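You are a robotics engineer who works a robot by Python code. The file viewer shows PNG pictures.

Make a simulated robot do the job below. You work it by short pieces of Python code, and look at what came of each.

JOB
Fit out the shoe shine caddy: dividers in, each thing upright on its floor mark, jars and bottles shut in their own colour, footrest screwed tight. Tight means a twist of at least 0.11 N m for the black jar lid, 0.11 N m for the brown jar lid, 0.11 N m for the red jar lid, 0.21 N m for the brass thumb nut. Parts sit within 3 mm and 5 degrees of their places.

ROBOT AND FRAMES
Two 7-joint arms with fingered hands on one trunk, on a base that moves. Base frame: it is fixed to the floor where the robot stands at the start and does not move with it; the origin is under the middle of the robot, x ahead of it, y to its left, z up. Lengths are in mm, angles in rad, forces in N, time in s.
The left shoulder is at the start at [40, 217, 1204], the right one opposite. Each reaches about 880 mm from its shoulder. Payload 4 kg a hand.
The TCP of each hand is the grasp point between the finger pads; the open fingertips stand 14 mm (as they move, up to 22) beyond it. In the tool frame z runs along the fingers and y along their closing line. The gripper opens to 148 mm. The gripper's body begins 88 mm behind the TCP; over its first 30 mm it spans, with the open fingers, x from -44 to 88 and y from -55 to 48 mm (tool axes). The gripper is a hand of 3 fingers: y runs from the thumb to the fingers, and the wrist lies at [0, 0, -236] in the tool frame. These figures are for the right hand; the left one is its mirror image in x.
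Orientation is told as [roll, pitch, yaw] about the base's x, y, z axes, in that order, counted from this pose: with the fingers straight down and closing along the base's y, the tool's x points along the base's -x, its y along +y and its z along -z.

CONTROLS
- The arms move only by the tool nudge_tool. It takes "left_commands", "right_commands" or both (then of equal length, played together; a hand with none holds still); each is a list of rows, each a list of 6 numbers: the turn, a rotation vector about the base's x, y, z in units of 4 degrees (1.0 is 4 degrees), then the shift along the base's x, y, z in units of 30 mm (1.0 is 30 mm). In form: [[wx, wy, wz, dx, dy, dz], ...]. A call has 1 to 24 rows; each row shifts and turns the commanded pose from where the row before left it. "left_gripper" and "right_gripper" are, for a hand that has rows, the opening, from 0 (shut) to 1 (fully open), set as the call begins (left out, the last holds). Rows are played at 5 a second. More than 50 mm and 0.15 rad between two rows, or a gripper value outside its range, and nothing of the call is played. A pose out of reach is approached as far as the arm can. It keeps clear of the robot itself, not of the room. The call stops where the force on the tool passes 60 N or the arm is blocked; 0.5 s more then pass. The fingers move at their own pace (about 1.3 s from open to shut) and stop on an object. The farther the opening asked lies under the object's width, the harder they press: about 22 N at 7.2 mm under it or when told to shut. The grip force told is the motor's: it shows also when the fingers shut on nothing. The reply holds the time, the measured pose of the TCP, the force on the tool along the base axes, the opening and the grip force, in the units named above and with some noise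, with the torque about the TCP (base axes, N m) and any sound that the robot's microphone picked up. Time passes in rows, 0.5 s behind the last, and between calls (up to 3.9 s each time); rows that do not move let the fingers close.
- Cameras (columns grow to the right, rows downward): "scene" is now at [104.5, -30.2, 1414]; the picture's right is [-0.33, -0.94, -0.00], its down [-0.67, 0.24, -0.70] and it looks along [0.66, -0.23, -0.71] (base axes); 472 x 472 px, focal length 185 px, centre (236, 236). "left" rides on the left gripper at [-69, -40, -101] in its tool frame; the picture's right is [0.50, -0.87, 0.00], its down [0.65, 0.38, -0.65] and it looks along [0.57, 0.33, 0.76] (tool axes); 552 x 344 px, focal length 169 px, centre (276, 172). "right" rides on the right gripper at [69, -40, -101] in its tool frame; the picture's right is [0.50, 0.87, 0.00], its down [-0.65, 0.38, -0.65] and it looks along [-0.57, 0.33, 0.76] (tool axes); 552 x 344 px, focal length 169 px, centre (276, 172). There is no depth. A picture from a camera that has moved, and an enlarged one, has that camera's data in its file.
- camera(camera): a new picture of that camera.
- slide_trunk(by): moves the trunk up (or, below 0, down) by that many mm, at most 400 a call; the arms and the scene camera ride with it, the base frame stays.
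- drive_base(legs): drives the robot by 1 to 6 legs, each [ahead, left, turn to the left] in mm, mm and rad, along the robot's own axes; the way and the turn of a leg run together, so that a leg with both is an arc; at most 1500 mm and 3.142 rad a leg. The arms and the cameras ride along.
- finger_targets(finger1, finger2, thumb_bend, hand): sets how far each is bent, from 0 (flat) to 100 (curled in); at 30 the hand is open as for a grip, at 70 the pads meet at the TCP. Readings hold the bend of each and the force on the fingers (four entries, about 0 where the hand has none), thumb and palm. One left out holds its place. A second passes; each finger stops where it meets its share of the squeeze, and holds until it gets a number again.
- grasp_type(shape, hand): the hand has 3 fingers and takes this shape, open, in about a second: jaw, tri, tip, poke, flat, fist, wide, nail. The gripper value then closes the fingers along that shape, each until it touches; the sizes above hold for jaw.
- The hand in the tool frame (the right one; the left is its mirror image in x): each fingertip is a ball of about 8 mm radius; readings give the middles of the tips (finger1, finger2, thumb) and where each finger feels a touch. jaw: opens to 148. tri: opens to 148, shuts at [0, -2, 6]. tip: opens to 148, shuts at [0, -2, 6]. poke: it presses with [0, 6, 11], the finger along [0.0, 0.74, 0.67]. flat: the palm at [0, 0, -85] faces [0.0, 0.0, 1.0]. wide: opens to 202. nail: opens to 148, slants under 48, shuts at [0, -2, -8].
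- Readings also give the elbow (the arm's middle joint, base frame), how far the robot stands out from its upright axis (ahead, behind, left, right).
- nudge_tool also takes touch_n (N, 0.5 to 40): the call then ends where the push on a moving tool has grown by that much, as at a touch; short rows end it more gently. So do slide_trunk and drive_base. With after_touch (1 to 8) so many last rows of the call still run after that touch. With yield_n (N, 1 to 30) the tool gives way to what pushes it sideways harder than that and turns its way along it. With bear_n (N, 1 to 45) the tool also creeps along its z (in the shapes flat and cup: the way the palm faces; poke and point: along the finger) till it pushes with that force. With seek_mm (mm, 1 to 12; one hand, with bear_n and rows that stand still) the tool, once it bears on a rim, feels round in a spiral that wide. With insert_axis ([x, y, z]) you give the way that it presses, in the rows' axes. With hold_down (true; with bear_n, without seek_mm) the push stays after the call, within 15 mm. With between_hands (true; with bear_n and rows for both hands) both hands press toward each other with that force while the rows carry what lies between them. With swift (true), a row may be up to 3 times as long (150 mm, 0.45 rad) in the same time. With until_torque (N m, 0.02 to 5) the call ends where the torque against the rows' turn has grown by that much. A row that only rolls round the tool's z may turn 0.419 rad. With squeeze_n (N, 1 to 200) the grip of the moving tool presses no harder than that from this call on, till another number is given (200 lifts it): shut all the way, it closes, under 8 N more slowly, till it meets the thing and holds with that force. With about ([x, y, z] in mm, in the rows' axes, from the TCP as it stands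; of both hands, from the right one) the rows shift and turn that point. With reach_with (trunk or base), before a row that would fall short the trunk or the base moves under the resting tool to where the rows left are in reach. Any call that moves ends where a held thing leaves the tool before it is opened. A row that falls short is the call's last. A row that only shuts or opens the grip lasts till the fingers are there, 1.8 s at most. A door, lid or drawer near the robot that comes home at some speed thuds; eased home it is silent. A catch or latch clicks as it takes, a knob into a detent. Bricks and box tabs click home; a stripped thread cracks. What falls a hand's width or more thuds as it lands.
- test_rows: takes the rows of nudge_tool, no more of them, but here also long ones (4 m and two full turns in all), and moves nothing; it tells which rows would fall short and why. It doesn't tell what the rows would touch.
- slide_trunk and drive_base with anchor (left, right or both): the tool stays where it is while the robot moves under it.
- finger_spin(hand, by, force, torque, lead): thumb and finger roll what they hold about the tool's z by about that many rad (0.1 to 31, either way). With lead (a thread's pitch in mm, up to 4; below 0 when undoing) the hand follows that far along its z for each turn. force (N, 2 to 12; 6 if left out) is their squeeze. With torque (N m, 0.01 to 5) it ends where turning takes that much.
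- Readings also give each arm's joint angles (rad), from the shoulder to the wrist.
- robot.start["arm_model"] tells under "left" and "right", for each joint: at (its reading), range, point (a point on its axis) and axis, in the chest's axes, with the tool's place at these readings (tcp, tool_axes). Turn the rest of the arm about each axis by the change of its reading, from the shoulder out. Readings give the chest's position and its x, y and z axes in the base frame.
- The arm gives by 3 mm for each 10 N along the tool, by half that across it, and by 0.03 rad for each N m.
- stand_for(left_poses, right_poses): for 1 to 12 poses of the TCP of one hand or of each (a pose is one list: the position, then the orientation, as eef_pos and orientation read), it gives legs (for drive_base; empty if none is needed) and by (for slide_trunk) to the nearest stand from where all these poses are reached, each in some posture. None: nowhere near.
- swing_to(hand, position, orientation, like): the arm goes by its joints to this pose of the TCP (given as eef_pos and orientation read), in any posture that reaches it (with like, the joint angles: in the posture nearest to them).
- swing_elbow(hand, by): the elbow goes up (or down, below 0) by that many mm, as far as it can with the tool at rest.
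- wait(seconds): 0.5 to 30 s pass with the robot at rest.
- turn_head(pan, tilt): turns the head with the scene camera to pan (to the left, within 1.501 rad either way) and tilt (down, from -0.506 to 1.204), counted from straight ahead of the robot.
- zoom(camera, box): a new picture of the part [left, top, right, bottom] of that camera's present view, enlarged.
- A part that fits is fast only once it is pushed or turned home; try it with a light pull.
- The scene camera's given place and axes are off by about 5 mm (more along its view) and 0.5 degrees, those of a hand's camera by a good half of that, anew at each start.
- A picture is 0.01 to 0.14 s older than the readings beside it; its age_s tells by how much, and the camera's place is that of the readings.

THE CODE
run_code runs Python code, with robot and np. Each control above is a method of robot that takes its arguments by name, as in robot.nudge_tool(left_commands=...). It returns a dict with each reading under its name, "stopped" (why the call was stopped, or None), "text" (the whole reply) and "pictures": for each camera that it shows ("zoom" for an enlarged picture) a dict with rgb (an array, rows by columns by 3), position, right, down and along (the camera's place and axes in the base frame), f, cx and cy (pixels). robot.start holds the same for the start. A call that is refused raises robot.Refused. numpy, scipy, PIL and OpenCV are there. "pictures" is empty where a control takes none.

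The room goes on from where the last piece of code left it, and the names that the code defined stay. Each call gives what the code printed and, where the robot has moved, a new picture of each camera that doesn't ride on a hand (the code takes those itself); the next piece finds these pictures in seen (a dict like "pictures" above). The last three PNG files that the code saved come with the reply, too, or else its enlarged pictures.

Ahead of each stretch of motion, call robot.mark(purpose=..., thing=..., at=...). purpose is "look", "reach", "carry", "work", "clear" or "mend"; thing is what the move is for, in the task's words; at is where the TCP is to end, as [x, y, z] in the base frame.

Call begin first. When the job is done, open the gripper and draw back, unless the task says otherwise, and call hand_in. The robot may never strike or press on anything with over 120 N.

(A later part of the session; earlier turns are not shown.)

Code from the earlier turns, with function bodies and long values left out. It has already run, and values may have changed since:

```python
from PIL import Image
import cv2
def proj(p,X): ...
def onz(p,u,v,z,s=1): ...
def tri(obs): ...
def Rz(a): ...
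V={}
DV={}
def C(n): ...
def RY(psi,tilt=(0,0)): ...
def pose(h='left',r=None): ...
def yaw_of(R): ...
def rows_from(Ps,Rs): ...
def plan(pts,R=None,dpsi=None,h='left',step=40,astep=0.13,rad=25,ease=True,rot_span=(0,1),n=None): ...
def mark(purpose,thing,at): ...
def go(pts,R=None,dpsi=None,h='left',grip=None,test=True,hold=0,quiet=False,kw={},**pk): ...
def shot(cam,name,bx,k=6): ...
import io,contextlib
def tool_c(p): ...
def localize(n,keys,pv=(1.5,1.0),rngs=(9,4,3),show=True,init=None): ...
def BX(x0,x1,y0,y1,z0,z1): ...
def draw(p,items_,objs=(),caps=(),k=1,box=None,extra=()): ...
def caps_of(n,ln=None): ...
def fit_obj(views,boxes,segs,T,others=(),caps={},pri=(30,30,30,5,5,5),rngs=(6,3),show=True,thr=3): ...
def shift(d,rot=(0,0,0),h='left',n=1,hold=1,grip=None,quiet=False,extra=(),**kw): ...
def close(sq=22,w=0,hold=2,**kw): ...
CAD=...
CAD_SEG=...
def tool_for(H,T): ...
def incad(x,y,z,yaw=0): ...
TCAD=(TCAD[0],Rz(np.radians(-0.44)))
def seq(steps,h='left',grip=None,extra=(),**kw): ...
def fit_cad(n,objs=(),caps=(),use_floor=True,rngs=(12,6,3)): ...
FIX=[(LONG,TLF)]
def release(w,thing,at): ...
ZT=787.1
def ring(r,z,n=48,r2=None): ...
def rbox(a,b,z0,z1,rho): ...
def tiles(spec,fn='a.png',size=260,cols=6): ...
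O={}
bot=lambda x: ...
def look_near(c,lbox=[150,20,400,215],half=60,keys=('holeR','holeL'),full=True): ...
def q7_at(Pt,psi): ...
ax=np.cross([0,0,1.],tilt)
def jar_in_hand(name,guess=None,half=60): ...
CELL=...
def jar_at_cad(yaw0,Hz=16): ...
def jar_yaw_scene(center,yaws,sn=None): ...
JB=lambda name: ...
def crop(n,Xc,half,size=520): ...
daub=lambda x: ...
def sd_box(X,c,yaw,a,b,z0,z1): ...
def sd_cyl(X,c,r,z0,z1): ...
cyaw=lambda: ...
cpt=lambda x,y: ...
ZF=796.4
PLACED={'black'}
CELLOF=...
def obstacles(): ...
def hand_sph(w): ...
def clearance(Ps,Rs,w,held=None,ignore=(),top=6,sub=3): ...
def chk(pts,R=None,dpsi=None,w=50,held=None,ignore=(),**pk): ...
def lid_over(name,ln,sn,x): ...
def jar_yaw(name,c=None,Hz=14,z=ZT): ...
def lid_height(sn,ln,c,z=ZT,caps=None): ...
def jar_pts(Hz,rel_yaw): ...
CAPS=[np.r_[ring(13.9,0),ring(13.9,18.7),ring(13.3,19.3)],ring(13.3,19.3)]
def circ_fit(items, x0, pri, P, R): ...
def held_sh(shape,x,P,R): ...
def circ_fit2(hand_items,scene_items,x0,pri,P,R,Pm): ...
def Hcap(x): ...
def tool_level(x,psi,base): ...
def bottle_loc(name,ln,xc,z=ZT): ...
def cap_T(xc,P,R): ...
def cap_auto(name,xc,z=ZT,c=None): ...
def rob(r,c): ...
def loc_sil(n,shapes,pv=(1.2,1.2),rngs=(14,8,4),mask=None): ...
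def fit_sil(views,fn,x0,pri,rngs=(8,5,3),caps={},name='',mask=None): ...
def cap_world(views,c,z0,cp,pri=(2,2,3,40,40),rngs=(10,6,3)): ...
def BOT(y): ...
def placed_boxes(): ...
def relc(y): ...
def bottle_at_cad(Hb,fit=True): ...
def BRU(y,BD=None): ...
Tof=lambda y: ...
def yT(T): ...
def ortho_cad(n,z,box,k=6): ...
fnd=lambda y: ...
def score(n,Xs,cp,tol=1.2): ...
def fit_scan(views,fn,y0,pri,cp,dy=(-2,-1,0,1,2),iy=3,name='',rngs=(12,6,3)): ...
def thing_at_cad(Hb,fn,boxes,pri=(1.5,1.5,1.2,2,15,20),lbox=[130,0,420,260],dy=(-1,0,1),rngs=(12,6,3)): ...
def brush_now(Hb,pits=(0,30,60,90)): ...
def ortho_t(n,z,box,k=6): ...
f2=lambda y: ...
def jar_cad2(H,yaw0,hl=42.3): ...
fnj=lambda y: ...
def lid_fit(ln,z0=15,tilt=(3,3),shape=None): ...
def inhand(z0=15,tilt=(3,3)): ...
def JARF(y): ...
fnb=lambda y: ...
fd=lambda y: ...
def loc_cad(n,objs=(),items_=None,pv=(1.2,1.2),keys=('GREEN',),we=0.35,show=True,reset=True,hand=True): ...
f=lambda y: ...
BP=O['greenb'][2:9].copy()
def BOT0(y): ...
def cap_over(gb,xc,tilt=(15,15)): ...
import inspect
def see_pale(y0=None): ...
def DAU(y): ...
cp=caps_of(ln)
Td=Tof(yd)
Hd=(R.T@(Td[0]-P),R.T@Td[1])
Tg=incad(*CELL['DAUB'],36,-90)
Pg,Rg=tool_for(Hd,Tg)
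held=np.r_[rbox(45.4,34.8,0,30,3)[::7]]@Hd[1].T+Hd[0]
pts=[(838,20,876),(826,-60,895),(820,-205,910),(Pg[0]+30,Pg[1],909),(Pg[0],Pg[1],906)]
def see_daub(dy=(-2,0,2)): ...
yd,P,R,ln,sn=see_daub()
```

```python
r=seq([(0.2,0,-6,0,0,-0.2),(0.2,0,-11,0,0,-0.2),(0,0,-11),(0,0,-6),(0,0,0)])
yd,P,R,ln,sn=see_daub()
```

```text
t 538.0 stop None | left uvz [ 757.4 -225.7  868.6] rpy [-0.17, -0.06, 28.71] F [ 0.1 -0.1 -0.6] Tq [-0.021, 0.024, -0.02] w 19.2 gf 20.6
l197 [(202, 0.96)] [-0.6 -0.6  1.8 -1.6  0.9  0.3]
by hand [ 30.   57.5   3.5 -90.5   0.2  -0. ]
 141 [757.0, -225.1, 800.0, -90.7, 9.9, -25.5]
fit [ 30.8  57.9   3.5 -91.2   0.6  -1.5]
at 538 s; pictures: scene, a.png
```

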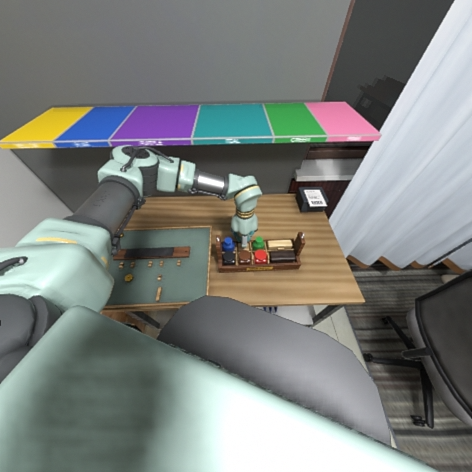

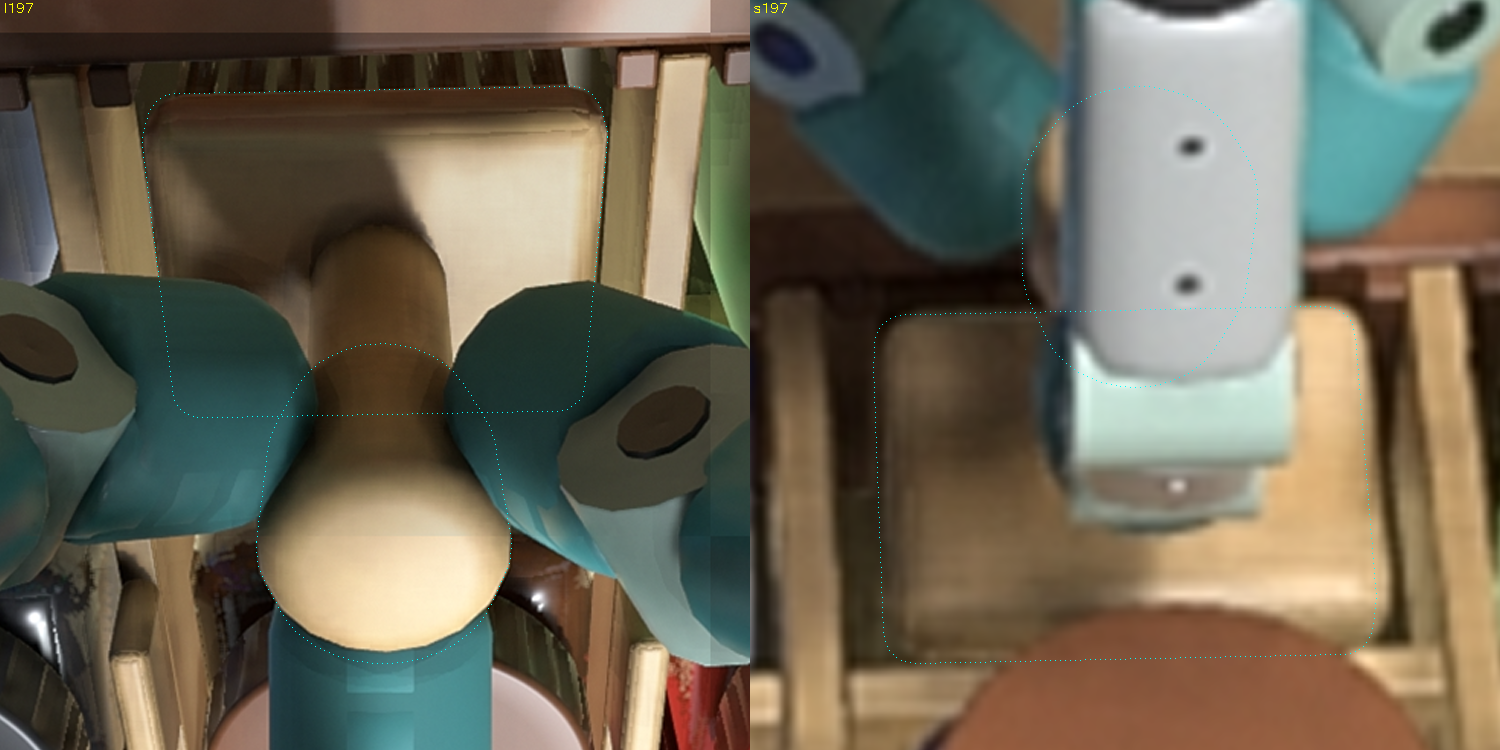

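```python
r=seq([(0.1,0,-1.2)]*2+[(0,0,-1.2)]*6,touch_n=2.0,extra=('left_finger forces',))
yd,P,R,ln,sn=see_daub()
```

```text
t 539.8 stop stopped in row 6 (left hand): the force on the tool changed by as much as was asked; the commanded pose now lies on the row's line, as far along as the tool got | left uvz [ 756.9 -225.1  865.7] rpy [-0.17, -0.06, 28.6] F [ 0.3 -0.1  1.3] Tq [-0.017, -0.062, -0.02] w 19.2 gf 19.9
    left_finger forces [16.7, 16.2, 0.1, 0.1, 18.4, 0.1]
l198 [(211, 0.95)] [-0.4  0.2  0.1 -0.5  0.2  0.8]
by hand [ 29.7  57.8  -0.5 -90.6   0.2  -0.1]
 118 [756.8, -224.8, 797.7, -91.1, 9.3, 1.3]
fit [ 30.6  58.2   1.3 -91.7   0.5   0.1]
at 540 s; pictures: scene, a.png
```

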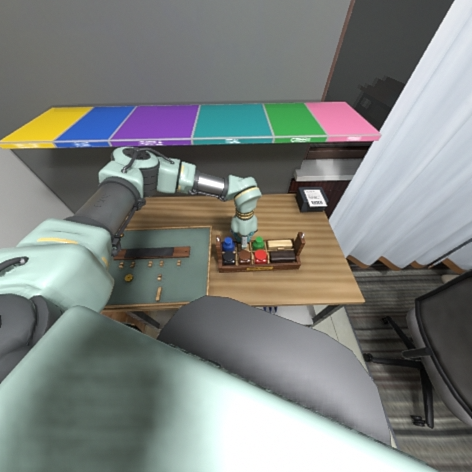

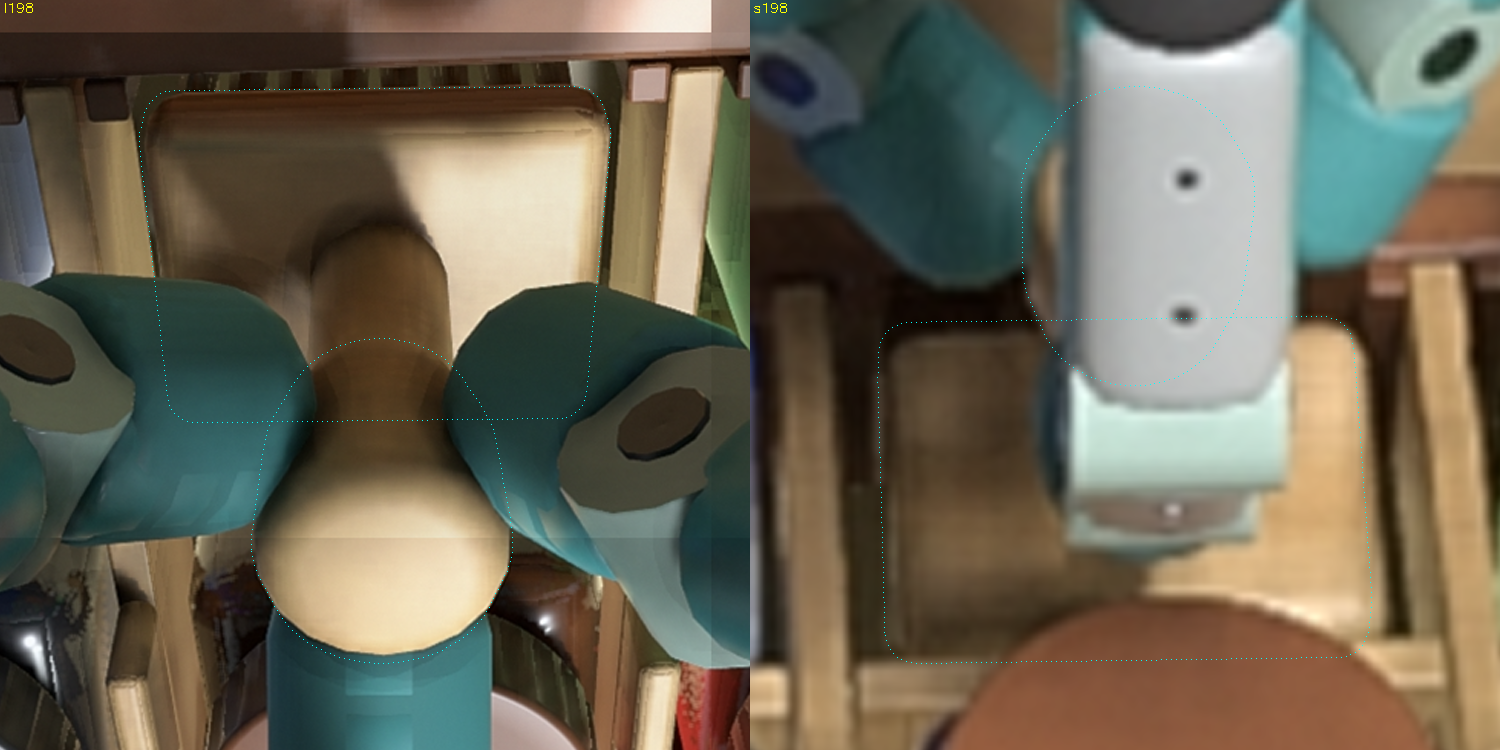

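```python
O['daub_cad']=np.r_[cpt(30.1,57.3),ZF,cyaw()-90.7,0,0];PLACED.add('daub');print(CELLOF)
release(36,'dauber',(757,-225,900))
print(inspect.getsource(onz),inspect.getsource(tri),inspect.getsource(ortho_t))
p=C('l193');print(p['position'])
def prof(n,A,B,wd,N=400):
    """mean colour profile along A->B averaged along the vector wd"""
    p=C(n);A=np.array(A,float);B=np.array(B,float);t=np.linspace(0,1,N);acc=0
    for s in np.linspace(-1,1,21):
        q=proj(p,A+np.outer(t,B-A)+s*np.array(wd,float)).astype(np.float32)-0.5
        acc=acc+cv2.remap(p['rgb'],q[:,0][None],q[:,1][None],cv2.INTER_LINEAR)[0].astype(float)
    return t,acc/21
import matplotlib;matplotlib.use('Agg');import matplotlib.pyplot as plt
fig,ax=plt.subplots(2,2,figsize=(15,9))
for a,(n,u0,u1,v) in zip(ax.ravel(),[('l193',778,798,100),('l193',730,750,100),('s195',778,798,100),('s195',724,750,100)]):
    t,c=prof(n,(u0,v,797),(u1,v,797),(0,10,0));a.plot(u0+t*(u1-u0),c);a.set_title(n+str(C(n)['position'].round()));a.grid();a.set_xticks(np.arange(u0,u1+1,2))
plt.tight_layout();plt.savefig('a.png');plt.close()
```

```text
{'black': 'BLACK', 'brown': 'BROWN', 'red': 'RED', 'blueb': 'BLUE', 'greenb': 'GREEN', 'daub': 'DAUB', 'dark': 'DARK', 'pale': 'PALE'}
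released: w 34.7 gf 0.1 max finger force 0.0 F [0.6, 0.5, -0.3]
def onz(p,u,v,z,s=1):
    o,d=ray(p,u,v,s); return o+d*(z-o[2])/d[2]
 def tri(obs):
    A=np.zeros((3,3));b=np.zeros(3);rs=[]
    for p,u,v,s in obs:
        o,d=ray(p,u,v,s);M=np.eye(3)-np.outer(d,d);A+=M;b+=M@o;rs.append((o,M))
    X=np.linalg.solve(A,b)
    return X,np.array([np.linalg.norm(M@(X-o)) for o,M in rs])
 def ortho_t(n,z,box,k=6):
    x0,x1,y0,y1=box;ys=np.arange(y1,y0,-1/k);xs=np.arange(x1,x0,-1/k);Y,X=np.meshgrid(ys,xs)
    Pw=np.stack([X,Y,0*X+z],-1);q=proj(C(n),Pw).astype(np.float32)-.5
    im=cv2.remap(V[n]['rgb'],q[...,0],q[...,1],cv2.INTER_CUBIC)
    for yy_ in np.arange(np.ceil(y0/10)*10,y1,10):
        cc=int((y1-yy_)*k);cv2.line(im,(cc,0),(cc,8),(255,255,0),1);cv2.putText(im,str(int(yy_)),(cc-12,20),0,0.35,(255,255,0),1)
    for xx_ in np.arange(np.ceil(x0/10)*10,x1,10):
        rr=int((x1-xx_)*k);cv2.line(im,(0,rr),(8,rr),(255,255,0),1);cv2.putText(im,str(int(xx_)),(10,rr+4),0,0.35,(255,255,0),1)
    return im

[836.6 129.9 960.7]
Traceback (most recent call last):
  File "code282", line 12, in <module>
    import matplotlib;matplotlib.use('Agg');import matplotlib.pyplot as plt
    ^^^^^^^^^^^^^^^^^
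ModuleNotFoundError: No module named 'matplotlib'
at 541 s; pictures: scene
```

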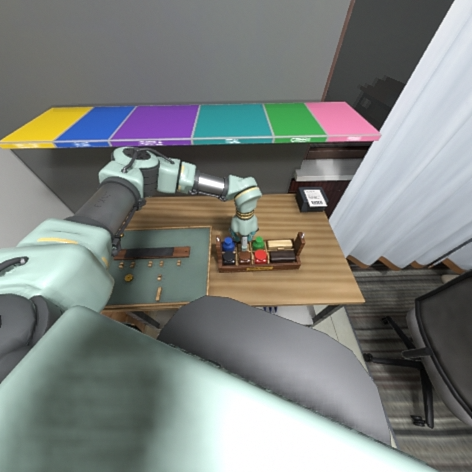

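```python
def plot_prof(items,name='a.png',Wd=740,Ht=330):
    ims=[]
    for n,A,B,wd,ax_ in items:
        t,c=prof(n,A,B,wd,Wd);im=np.full((Ht,Wd,3),255,np.uint8);g=c**0.6;g=g/g.max()
        im[Ht-50:]=np.clip(255*(c/c.max())**0.6,0,255).astype(np.uint8)[None]
        a0,a1=A[ax_],B[ax_]
        for u in np.arange(np.ceil(min(a0,a1)),max(a0,a1)):
            x=int((u-a0)/(a1-a0)*(Wd-1));cv2.line(im,(x,0),(x,Ht-50),(220,220,220),1)
            if u%2==0: cv2.putText(im,str(int(u)),(x-12,12),0,0.35,(0,0,0),1)
        for k,col in enumerate([(255,0,0),(0,160,0),(0,0,255)]):
            cv2.polylines(im,[np.c_[np.arange(Wd),(Ht-55)-(Ht-80)*g[:,k]].astype(np.int32)],False,col,1)
        cv2.putText(im,n+str(C(n)['position'].round()),(5,30),0,0.45,(0,0,0),1);ims.append(im)
    while len(ims)%2: ims.append(ims[0]*0)
    Image.fromarray(np.vstack([np.hstack(ims[i:i+2]) for i in range(0,len(ims),2)])).save(name)
plot_prof([(n,(u0,v,797),(u1,v,797),(0,10,0),0) for n,u0,u1,v in [('l193',778,800,100),('l193',730,750,100),('s195',778,800,100),('s195',722,750,100),('s195',778,800,45),('s195',722,750,45)]])
Image.fromarray(ortho_t('s195',797,(715,810,-10,345),k=4)).save('b.png')
```

```text
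at 541 s; pictures: a.png, b.png
```

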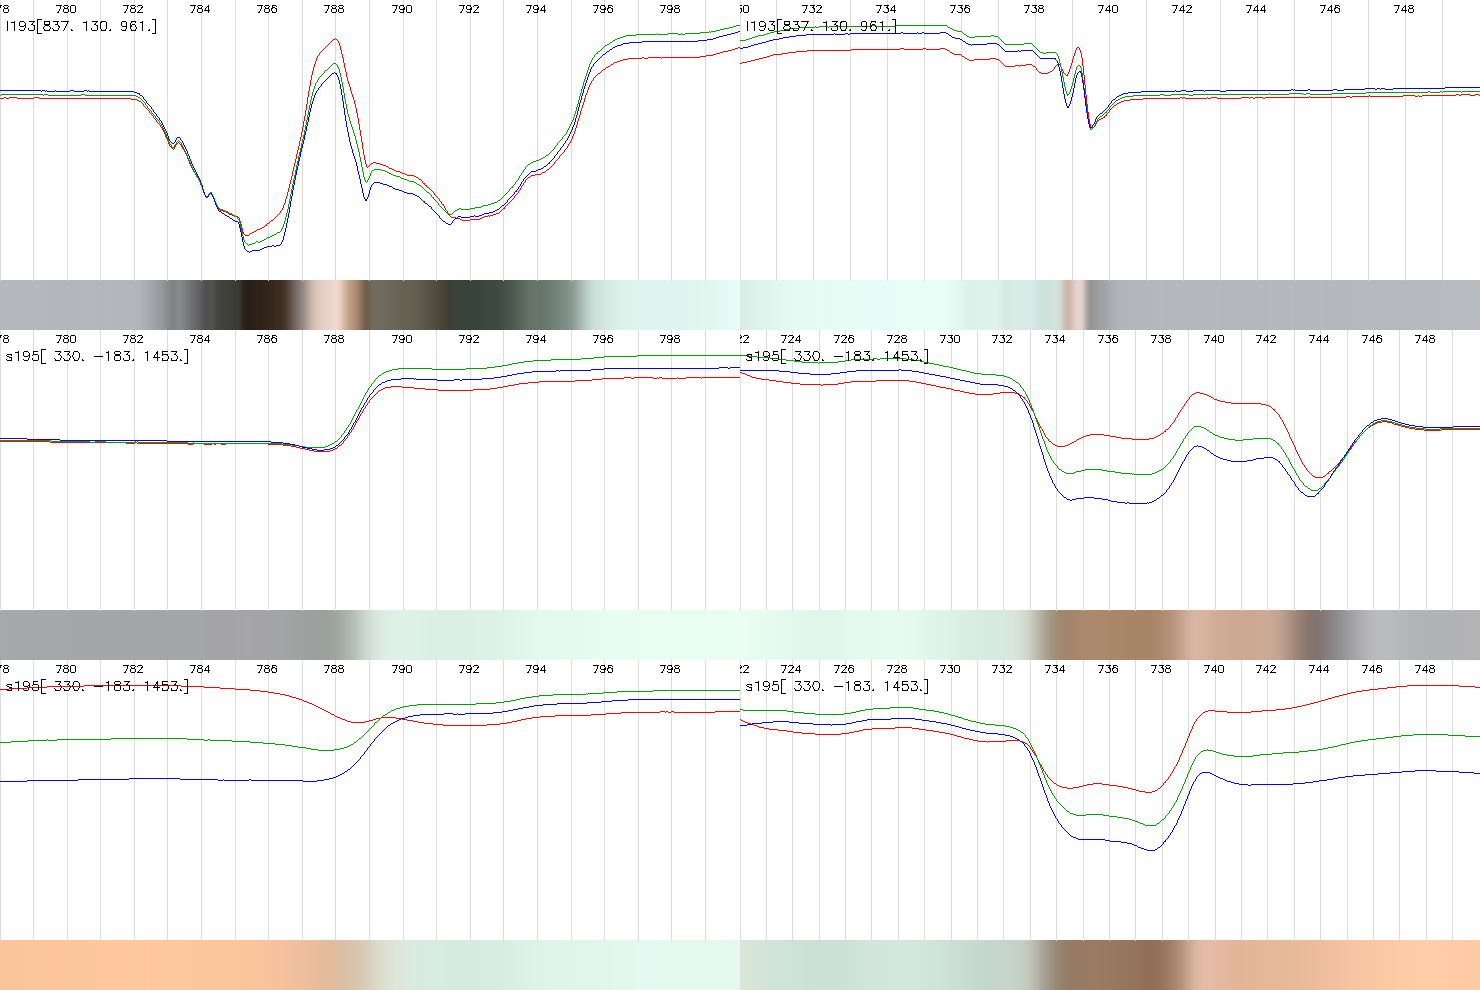

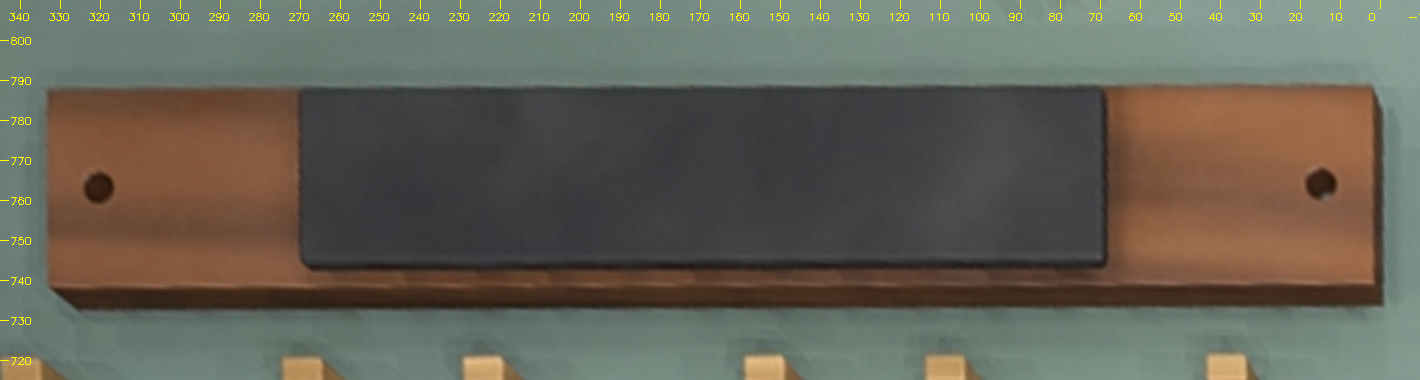

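```python
shot('scene','sF',(545,900,-460,370,785,940));DV['sF']=np.array([0,-.1,0,0,0,.15]);localize('sF',('holeR','holeL'))
ims=[crop('sF',X,24,370)['rgb'] for X in [(725.2,-130.7,925),(728.2,-435.9,925),(652,219.2,795),(870.6,328.3,795)]]
ims2=[crop('s195',X,24,370)['rgb'] for X in [(725.2,-130.7,925),(728.2,-435.9,925),(652,219.2,795),(870.6,328.3,795)]]
Image.fromarray(np.vstack([np.hstack(ims),np.hstack(ims2)])).save('a.png')
Image.fromarray(ortho_t('s195',802,(680,745,20,350),k=4.4)).save('b.png')
print(q7_at((753,167,802),90),q7_at((774,170,802),-90),q7_at((716,-283,940),90))
```

```text
sF {'holeR': 24} rms 0.31 [-0.1 -0.  -0.  -0.   0.  -0. ]
([1.19, 1.33, -1.85, 1.64, -2.04, 1.09, 0.48], np.float64(0.0)) ([1.54, 1.23, -2.33, 1.54, -1.8, 0.92, -2.68], np.float64(0.0)) ([1.48, 0.4, -1.7, 1.65, -2.19, 1.7, 1.14], np.float64(0.0))
at 541 s; pictures: a.png, b.png
```

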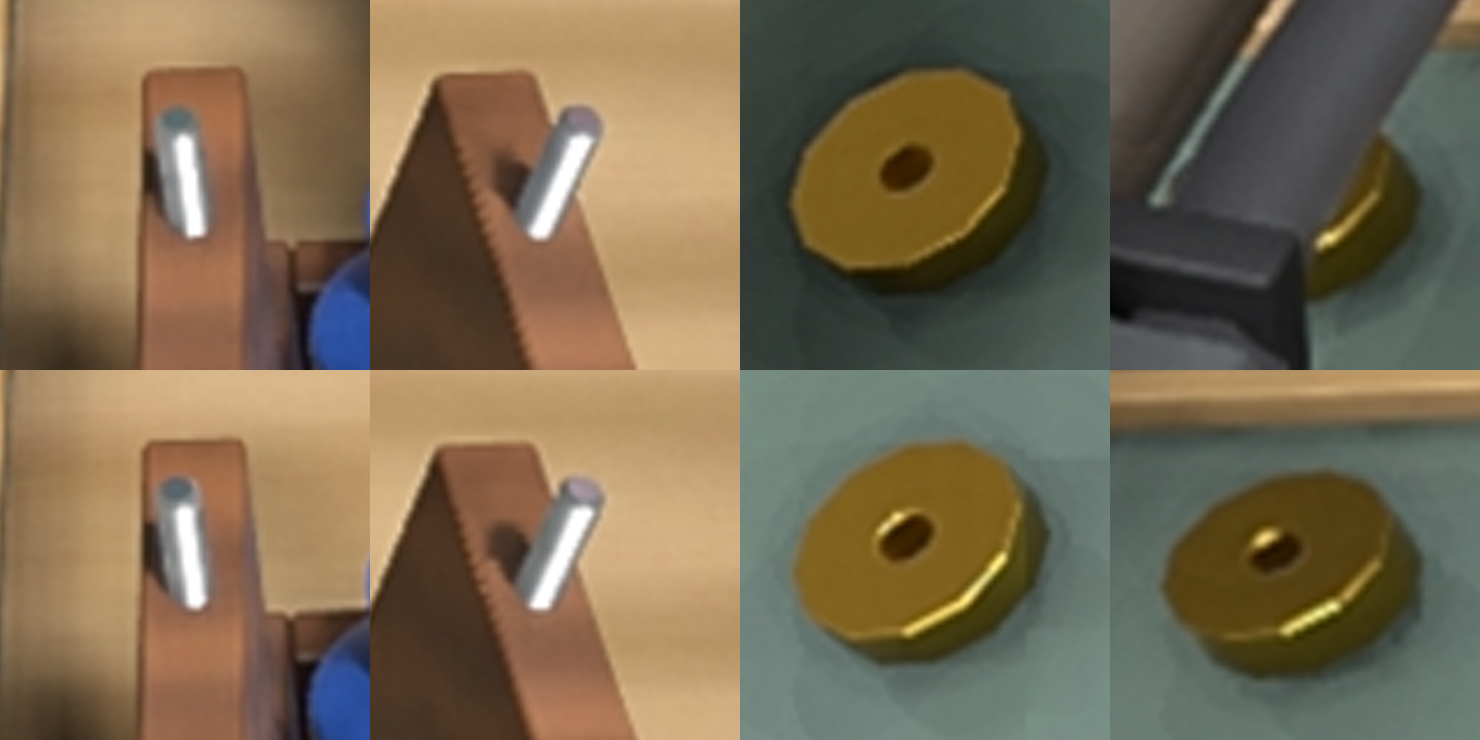

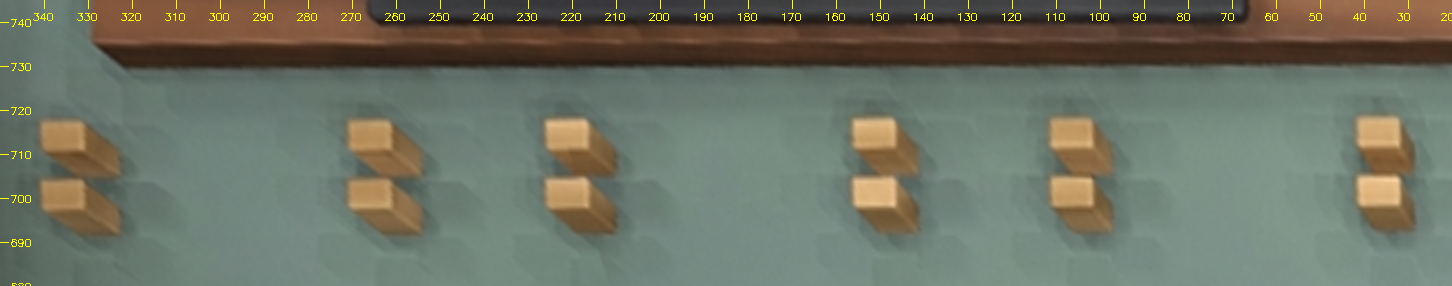

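```python
FC=np.array([763.6,167.6]);FY=0.19
P,R=pose();Pf=np.array([FC[0]+10.9,174.0,828])
pts=[(P[0]+0.5,P[1],925),(764,-175,972),(770,-70,965),(Pf[0],140,862),tuple(Pf)]
Rg=RY(-90+FY)
for w_ in(36,88): chk(pts,Rg,w=w_,rad=35,rot_span=(0.1,0.92),step=45)
Ps,Rs=plan(pts,Rg,None,'left',rad=35,rot_span=(0.1,0.92),step=45);print(robot.test_rows(left_commands=rows_from(Ps,Rs))['text'])
```

```text
clear: [('brown', 1.9, [757, -225, 866]), ('daub', 5.8, [757, -225, 866]), ('greenb', 7.8, [757, -225, 866]), ('blueb', 8.9, [757, -225, 866]), ('foot', 12.5, [774, 174, 828]), ('post+1', 21.1, [766, -143, 969])] 21 rows
clear: [('brown', -0.4, [757, -225, 866]), ('greenb', 6.1, [757, -225, 866]), ('blueb', 7.9, [757, -225, 866]), ('foot', 15.5, [774, 174, 828]), ('post+1', 16.9, [765, -152, 969]), ('tabs', 22.6, [757, -225, 866])] 21 rows
every row is in reach
left fingertips at the last pose, as now bent (base frame): [[784.0, -170.0, 822.0], [801.0, -129.0, 822.0], [756.0, -134.0, 822.0]]
at 541 s; pictures: scene
```

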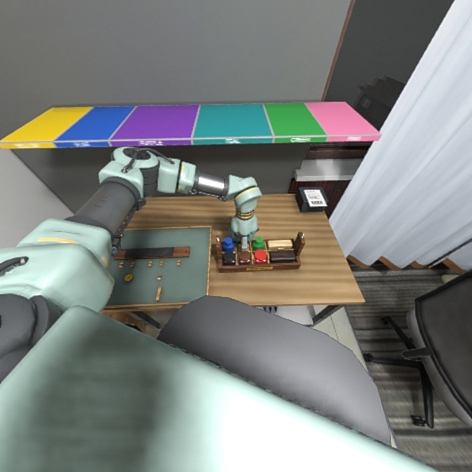

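```python
mark('reach','footrest',(Pf[0],Pf[1],802))
Pf[2]=838;pts[-1]=tuple(Pf);pts[-2]=(Pf[0],135,872)
go(pts,Rg,rad=35,rot_span=(0.1,0.92),step=45,hold=1)
ln,sn=look_near((764,170,800),lbox=[0,0,552,344],full=True);localize(sn,('holeR','holeL'))
im=V[ln]['rgb'];Image.fromarray(cv2.resize(im,(1500,int(1500*im.shape[0]/im.shape[1])),interpolation=cv2.INTER_AREA)).save('a.png')
Image.fromarray(crop(sn,(727,-283,860),190,1400)['rgb'][300:1100]).save('b.png')
```

```text
t 546.5 stop None | left uvz [773.4 171.9 839.1] rpy [-0.52, -0.11, -89.72] F [-0.3  0.4  0.2] Tq [0.0, 0.0, 0.02] w 34.7 gf 0.1
s199 {'holeR': 24, 'holeL': 24} rms 0.24 [-0.1 -0.  -0.1  0.   0.1 -0.1]
at 547 s; pictures: scene, a.png, b.png
```

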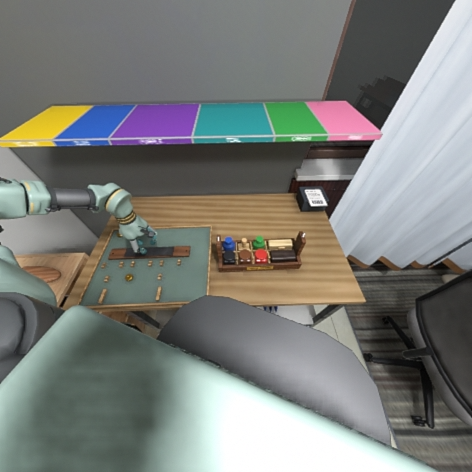

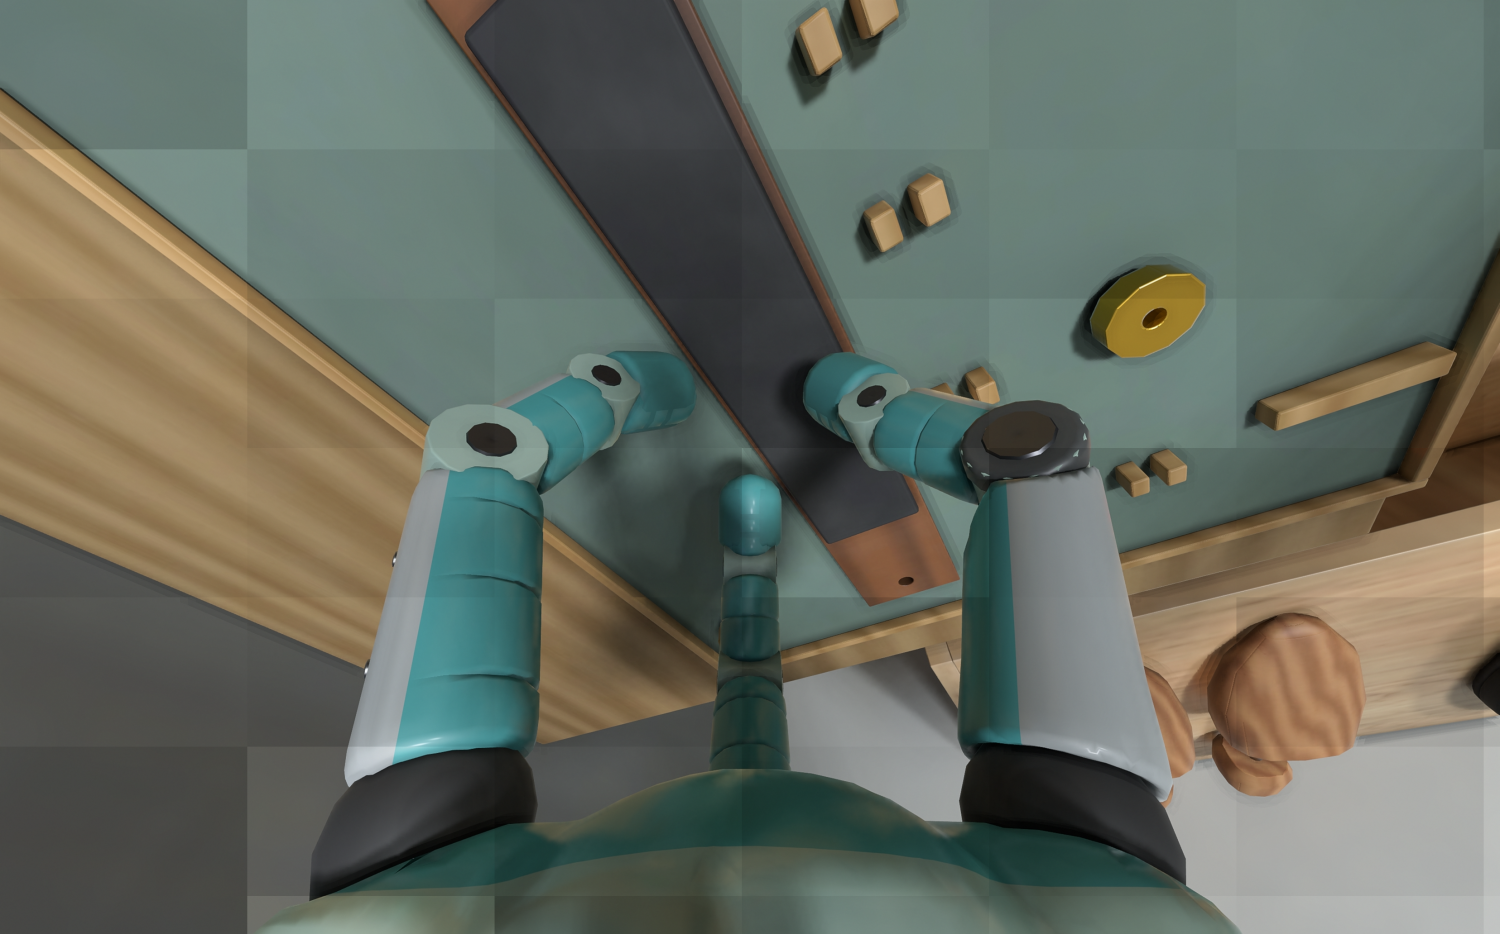

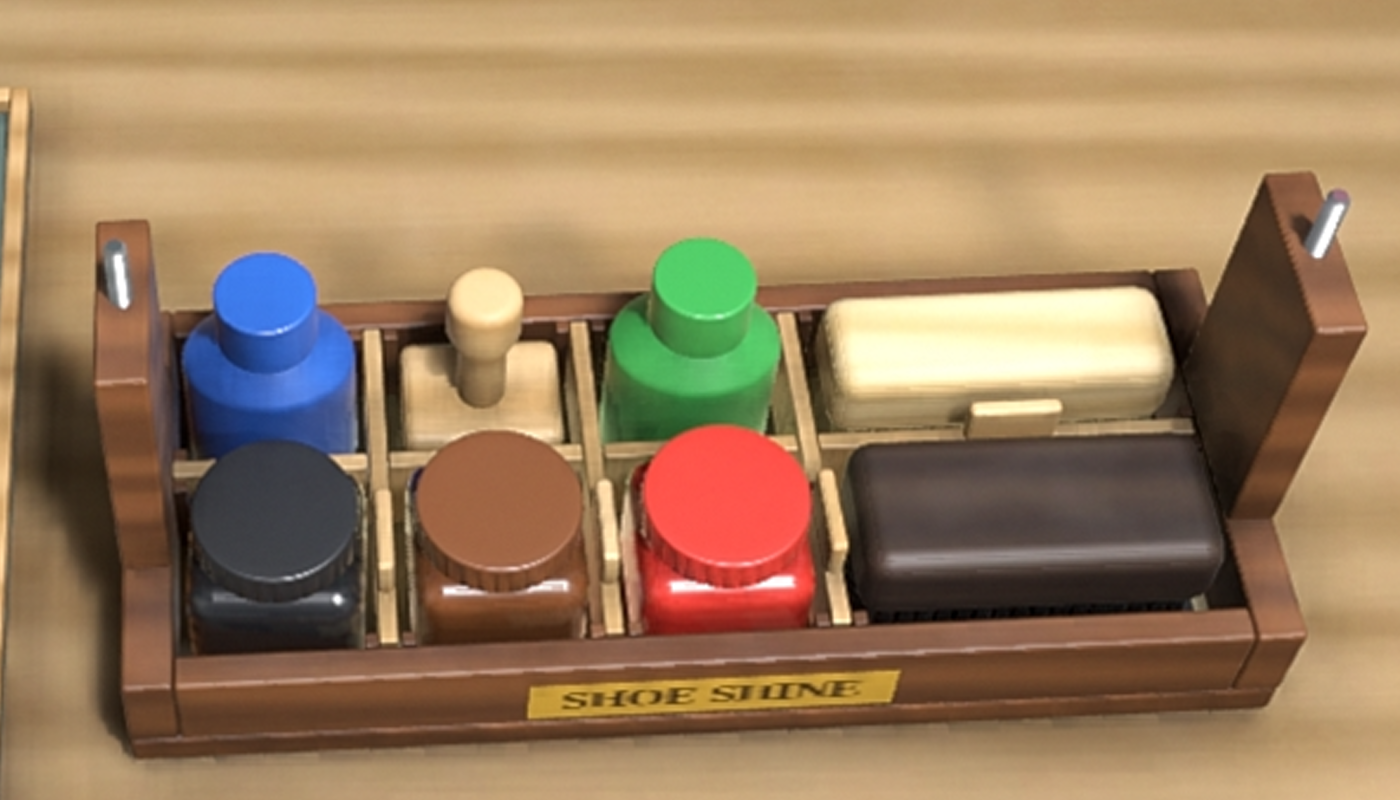

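```python
print(TCAD[0],cyaw(),len(CAD),len(FIX),CAD[:3],CAD_SEG[:2] if hasattr(CAD_SEG,'__getitem__') else CAD_SEG)
```

```text
[ 726.7 -283.3  796.4] 0.5732540777729824 22 4 [array([[ -61.8, -145.7,  -13. ],
       [ -52.8,  145.7,   29.7]]), array([[  52.8, -145.7,  -13. ],
       [  61.8,  145.7,   29.7]]), array([[-61.8, 145.7, -13. ],
       [ 61.8, 159.3,  29.7]])] [((np.float64(-52.75), np.float64(-145.65), np.float64(29.7)), (np.float64(52.75), np.float64(-145.65), np.float64(29.7))), ((np.float64(52.75), np.float64(-145.65), np.float64(29.7)), (np.float64(52.75), np.float64(145.65), np.float64(29.7)))]
at 547 s; pictures: none, as the robot has not moved
```

```python
T_old=(TCAD[0].copy(),TCAD[1].copy())
fit_cad(sn,FIX+placed_boxes(),(),use_floor=False)
def check_items(sn,show=True):
    spec=[]
    for k,(r_,z0,z1) in dict(black=(22.6,43,55),brown=(22.6,43,55),red=(22.6,43,55),blueb=(13.9,62,80.3),greenb=(13.9,62,80.3),daub=(10.4,60,77.3)).items():
        c=cpt(*CELL[CELLOF[k]]);e=2.2 if k=='daub' else 0.6
        fn=lambda x:[np.r_[ring(x[2],ZF+z0),ring(x[2],ZF+z1-e),ring(x[2]-e,ZF+z1)]+[x[0],x[1],0]]
        with contextlib.redirect_stdout(io.StringIO()): x=fit_sil([sn],fn,np.r_[c,r_],[3,3,.4],rngs=(5,3,2.5))
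        print(k,'off',(TCAD[1].T@np.r_[x[:2]-c,0])[:2],'r',round(x[2],1));spec.append((sn,fn(x)))
    for k in('dark','pale'):
        c=cpt(*CELL[CELLOF[k]]);fn=lambda y:BRU(y,list(O[k][3:8]))
        with contextlib.redirect_stdout(io.StringIO()): y=fit_scan([sn],fn,np.r_[c,ZF,cyaw(),0,0],(2,2,.1,2,1,1),(),dy=(-2,-1,0,1,2),rngs=(5,3,2.5))
        print(k,'off',relc(y)[:4]-[*CELL[CELLOF[k]],0,0]);spec.append((sn,fn(y)))
    if show: tiles(spec,size=370,cols=4)
check_items(sn)
Image.fromarray(draw(crop(sn,(727,-283,860),190,1400),[(CAD_SEG,TCAD)],[(CAD,TCAD)]+placed_boxes())[420:1100]).save('b.png')
```

```text
caddy [ 726.8 -283.4  796.4] 0.64 0 0.24
black off [ 1.5 -1. ] r 22.5
brown off [1.6 0.6] r 22.5
red off [-0.2 -0.1] r 22.4
blueb off [-0.4 -0.5] r 14.1
greenb off [-1.7  1.6] r 14.1
daub off [-1.4  0. ] r 9.9
dark off [ 0.5  0.9 -0.  -1.2]
pale off [-0.4  0.7 -0.  -0.2]
at 547 s; pictures: a.png, b.png
```

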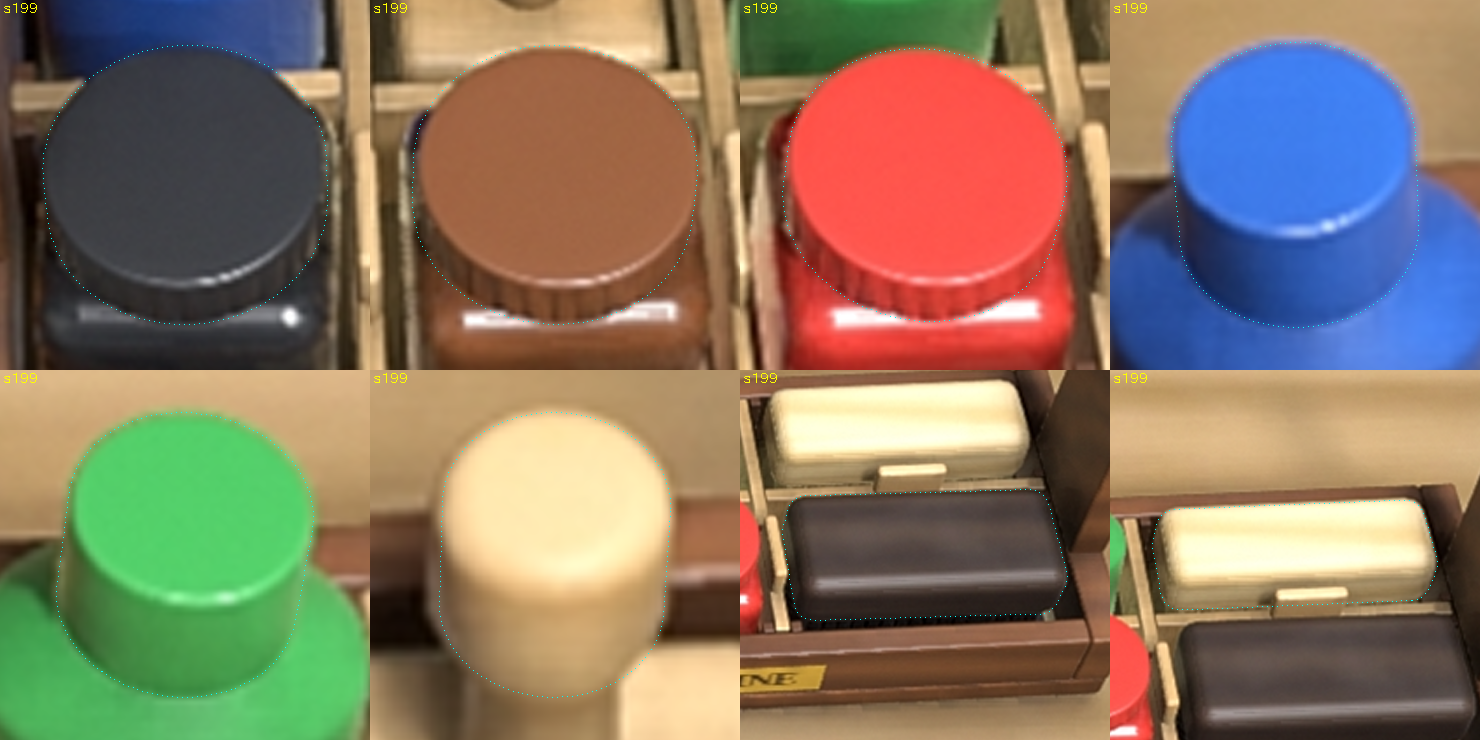

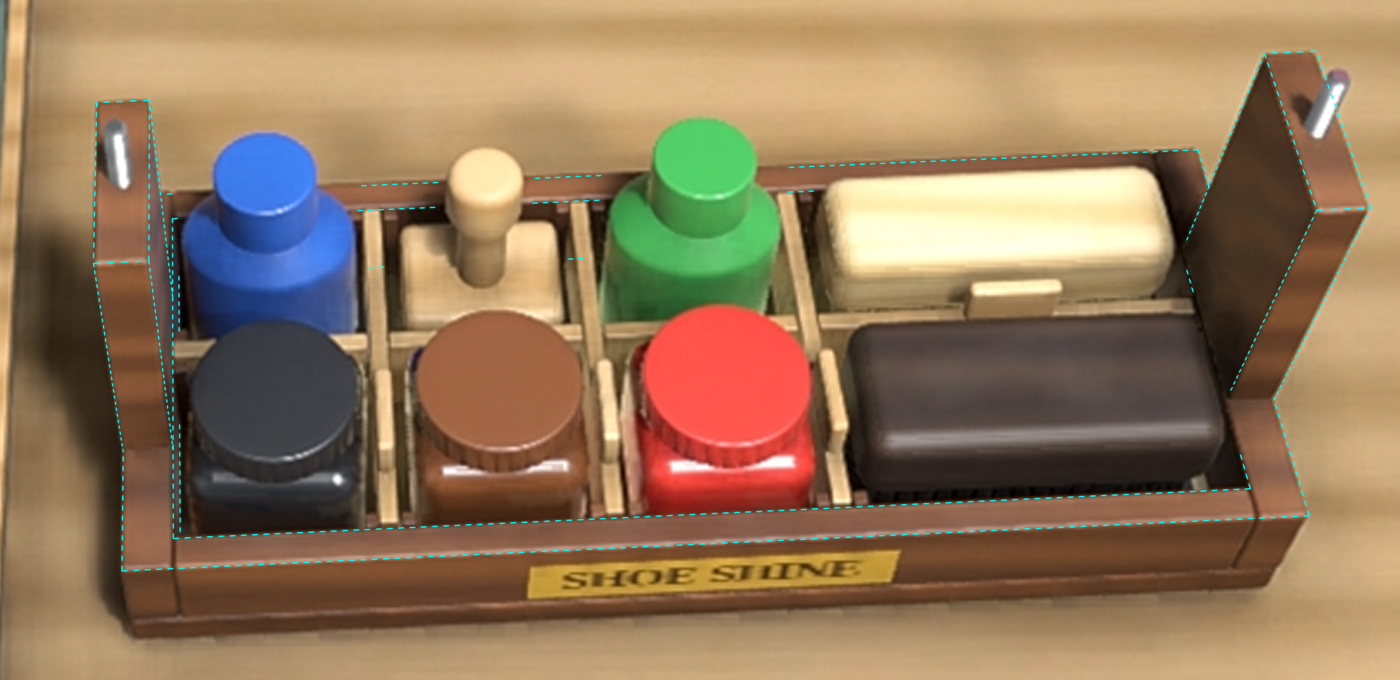

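```python
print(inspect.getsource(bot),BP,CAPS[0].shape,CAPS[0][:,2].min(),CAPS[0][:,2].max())
def cadline(n,A,B,wd,ax): 
    f=lambda X:TCAD[0]+TCAD[1]@np.array(X,float)
    return f(A),f(B),TCAD[1]@np.array(wd,float)
for k in('greenb','blueb'):
    c=CELL[CELLOF[k]]
    y=fit_sil([sn],BOT,np.r_[cpt(*c),ZF,cyaw(),0,0],(2,2,.05,3,.5,.5),rngs=(6,4,3));print(k,relc(y)[:4]-[*c,0,0]);O[k+'_chk']=y
im=ortho_cad(sn,29.7,(0,70,-45,150),k=7.5) if 'box' in inspect.signature(ortho_cad).parameters else None
tiles([(sn,BOT(O['greenb_chk'])),(sn,BOT(O['blueb_chk']))],size=750,cols=2)
if im is not None: Image.fromarray(im).save('b.png')
```

```text
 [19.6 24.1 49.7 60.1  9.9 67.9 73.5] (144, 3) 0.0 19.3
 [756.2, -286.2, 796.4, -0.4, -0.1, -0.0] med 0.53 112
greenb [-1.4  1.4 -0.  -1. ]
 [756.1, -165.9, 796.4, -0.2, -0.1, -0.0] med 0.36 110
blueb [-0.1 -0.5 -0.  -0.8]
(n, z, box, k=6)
at 547 s; pictures: a.png, b.png
```

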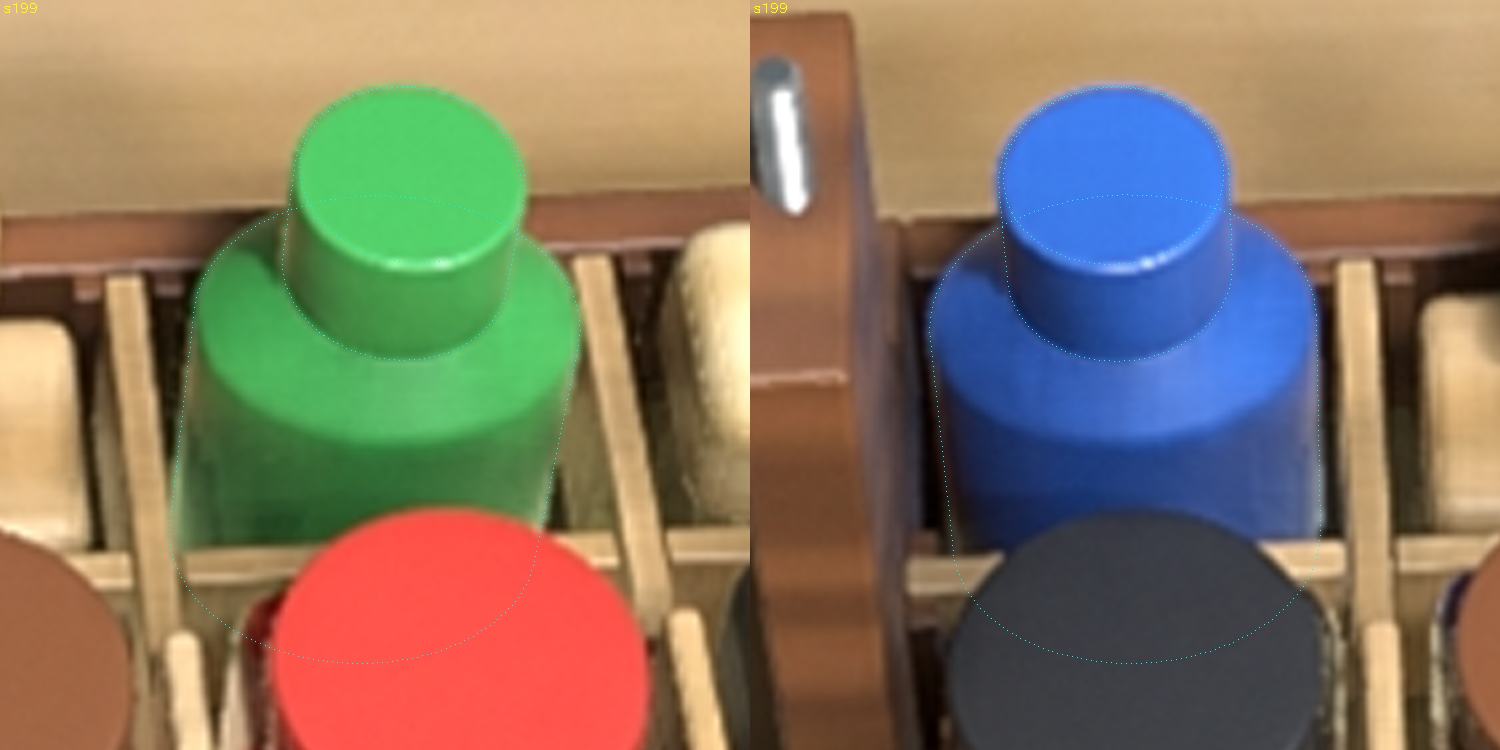

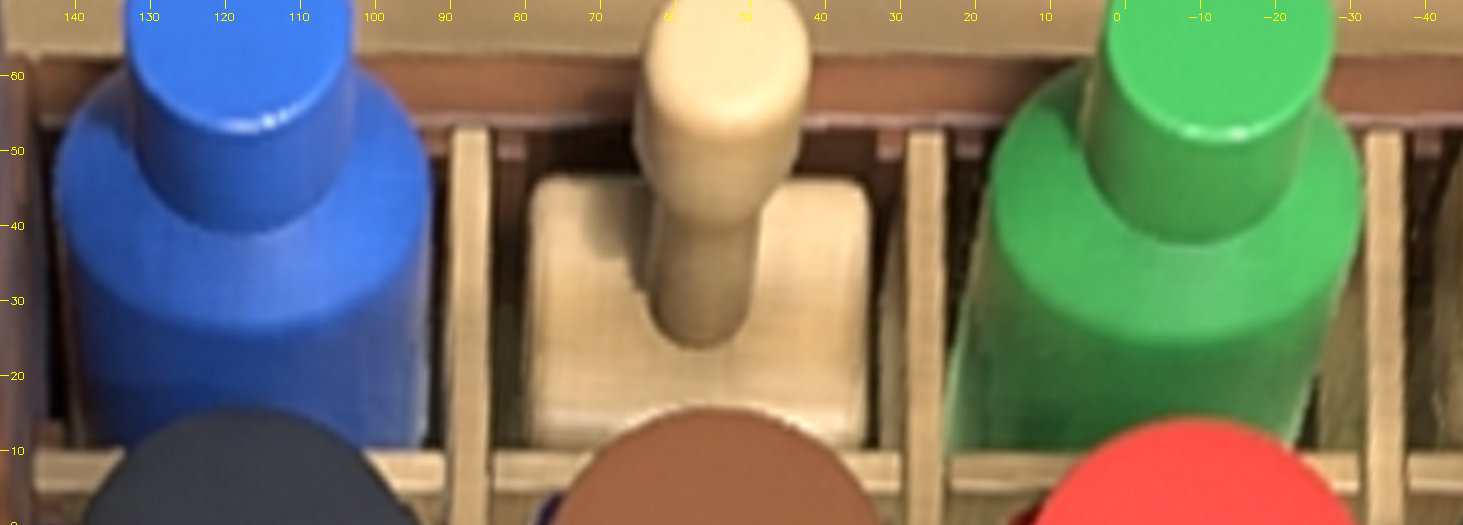

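```python
def rect(x0,x1,y0,y1,z): return [((x0,y0,z),(x1,y0,z)),((x1,y0,z),(x1,y1,z)),((x1,y1,z),(x0,y1,z)),((x0,y1,z),(x0,y0,z))]
FW,FL,FT=25.0,165.6,10.0;PW,PL,PT=21.4,100.0,4.0
def foot_model():
    global FB,FSEG
    FB=[BX(-FW,FW,-FL,FL,0,FT),BX(-PW,PW,-PL,PL,FT,FT+PT)]
    FSEG=rect(-FW+.2,FW-.2,-FL+.2,FL-.2,FT-.2)+rect(-FW+.2,FW-.2,-FL+.2,FL-.2,.2)
    FB[0]=BX(-FW+.3,FW-.3,-FL+.3,FL-.3,.3,FT-.3)
foot_model()
TF0=(np.array([763.6,167.6,ZT]),Rz(np.radians(0.19)))
cp=caps_of(ln)
def holes(T,z=FT): return [ring(3.9,z,49)@T[1].T+T[0]+T[1]@[0,s*152.7,0] for s in(1,-1)]
Ts=fit_obj(['s195'],FB,FSEG,TF0,pri=(3,3,.05,.05,.05,5))
Th=fit_obj([ln],FB,FSEG,TF0,caps={ln:cp},pri=(3,3,1,5,5,8),rngs=(12,6,3))
P,R=tool_c(C(ln));print(P)
Image.fromarray(draw(crop(ln,(763,190,797),110,1200),[(FSEG,Th)],[(FB,Th)],cp,extra=holes(Th))).save('a.png')
Image.fromarray(np.hstack([draw(crop('s195',X,36,740),[(FSEG,Ts)],[(FB,Ts)],extra=holes(Ts)) for X in[(763,315,797),(764,20,797)]])).save('b.png')
```

```text
fit [763.6 167.6 787.3] [0.06, -0.76, 0.19] {'s195': (448, 0.22)}
fit [764.6 172.4 783.7] [-0.04, -1.58, 0.18] {'l199': (198, 0.12)}
[774.6 172.4 838.2]
at 547 s; pictures: a.png, b.png
```

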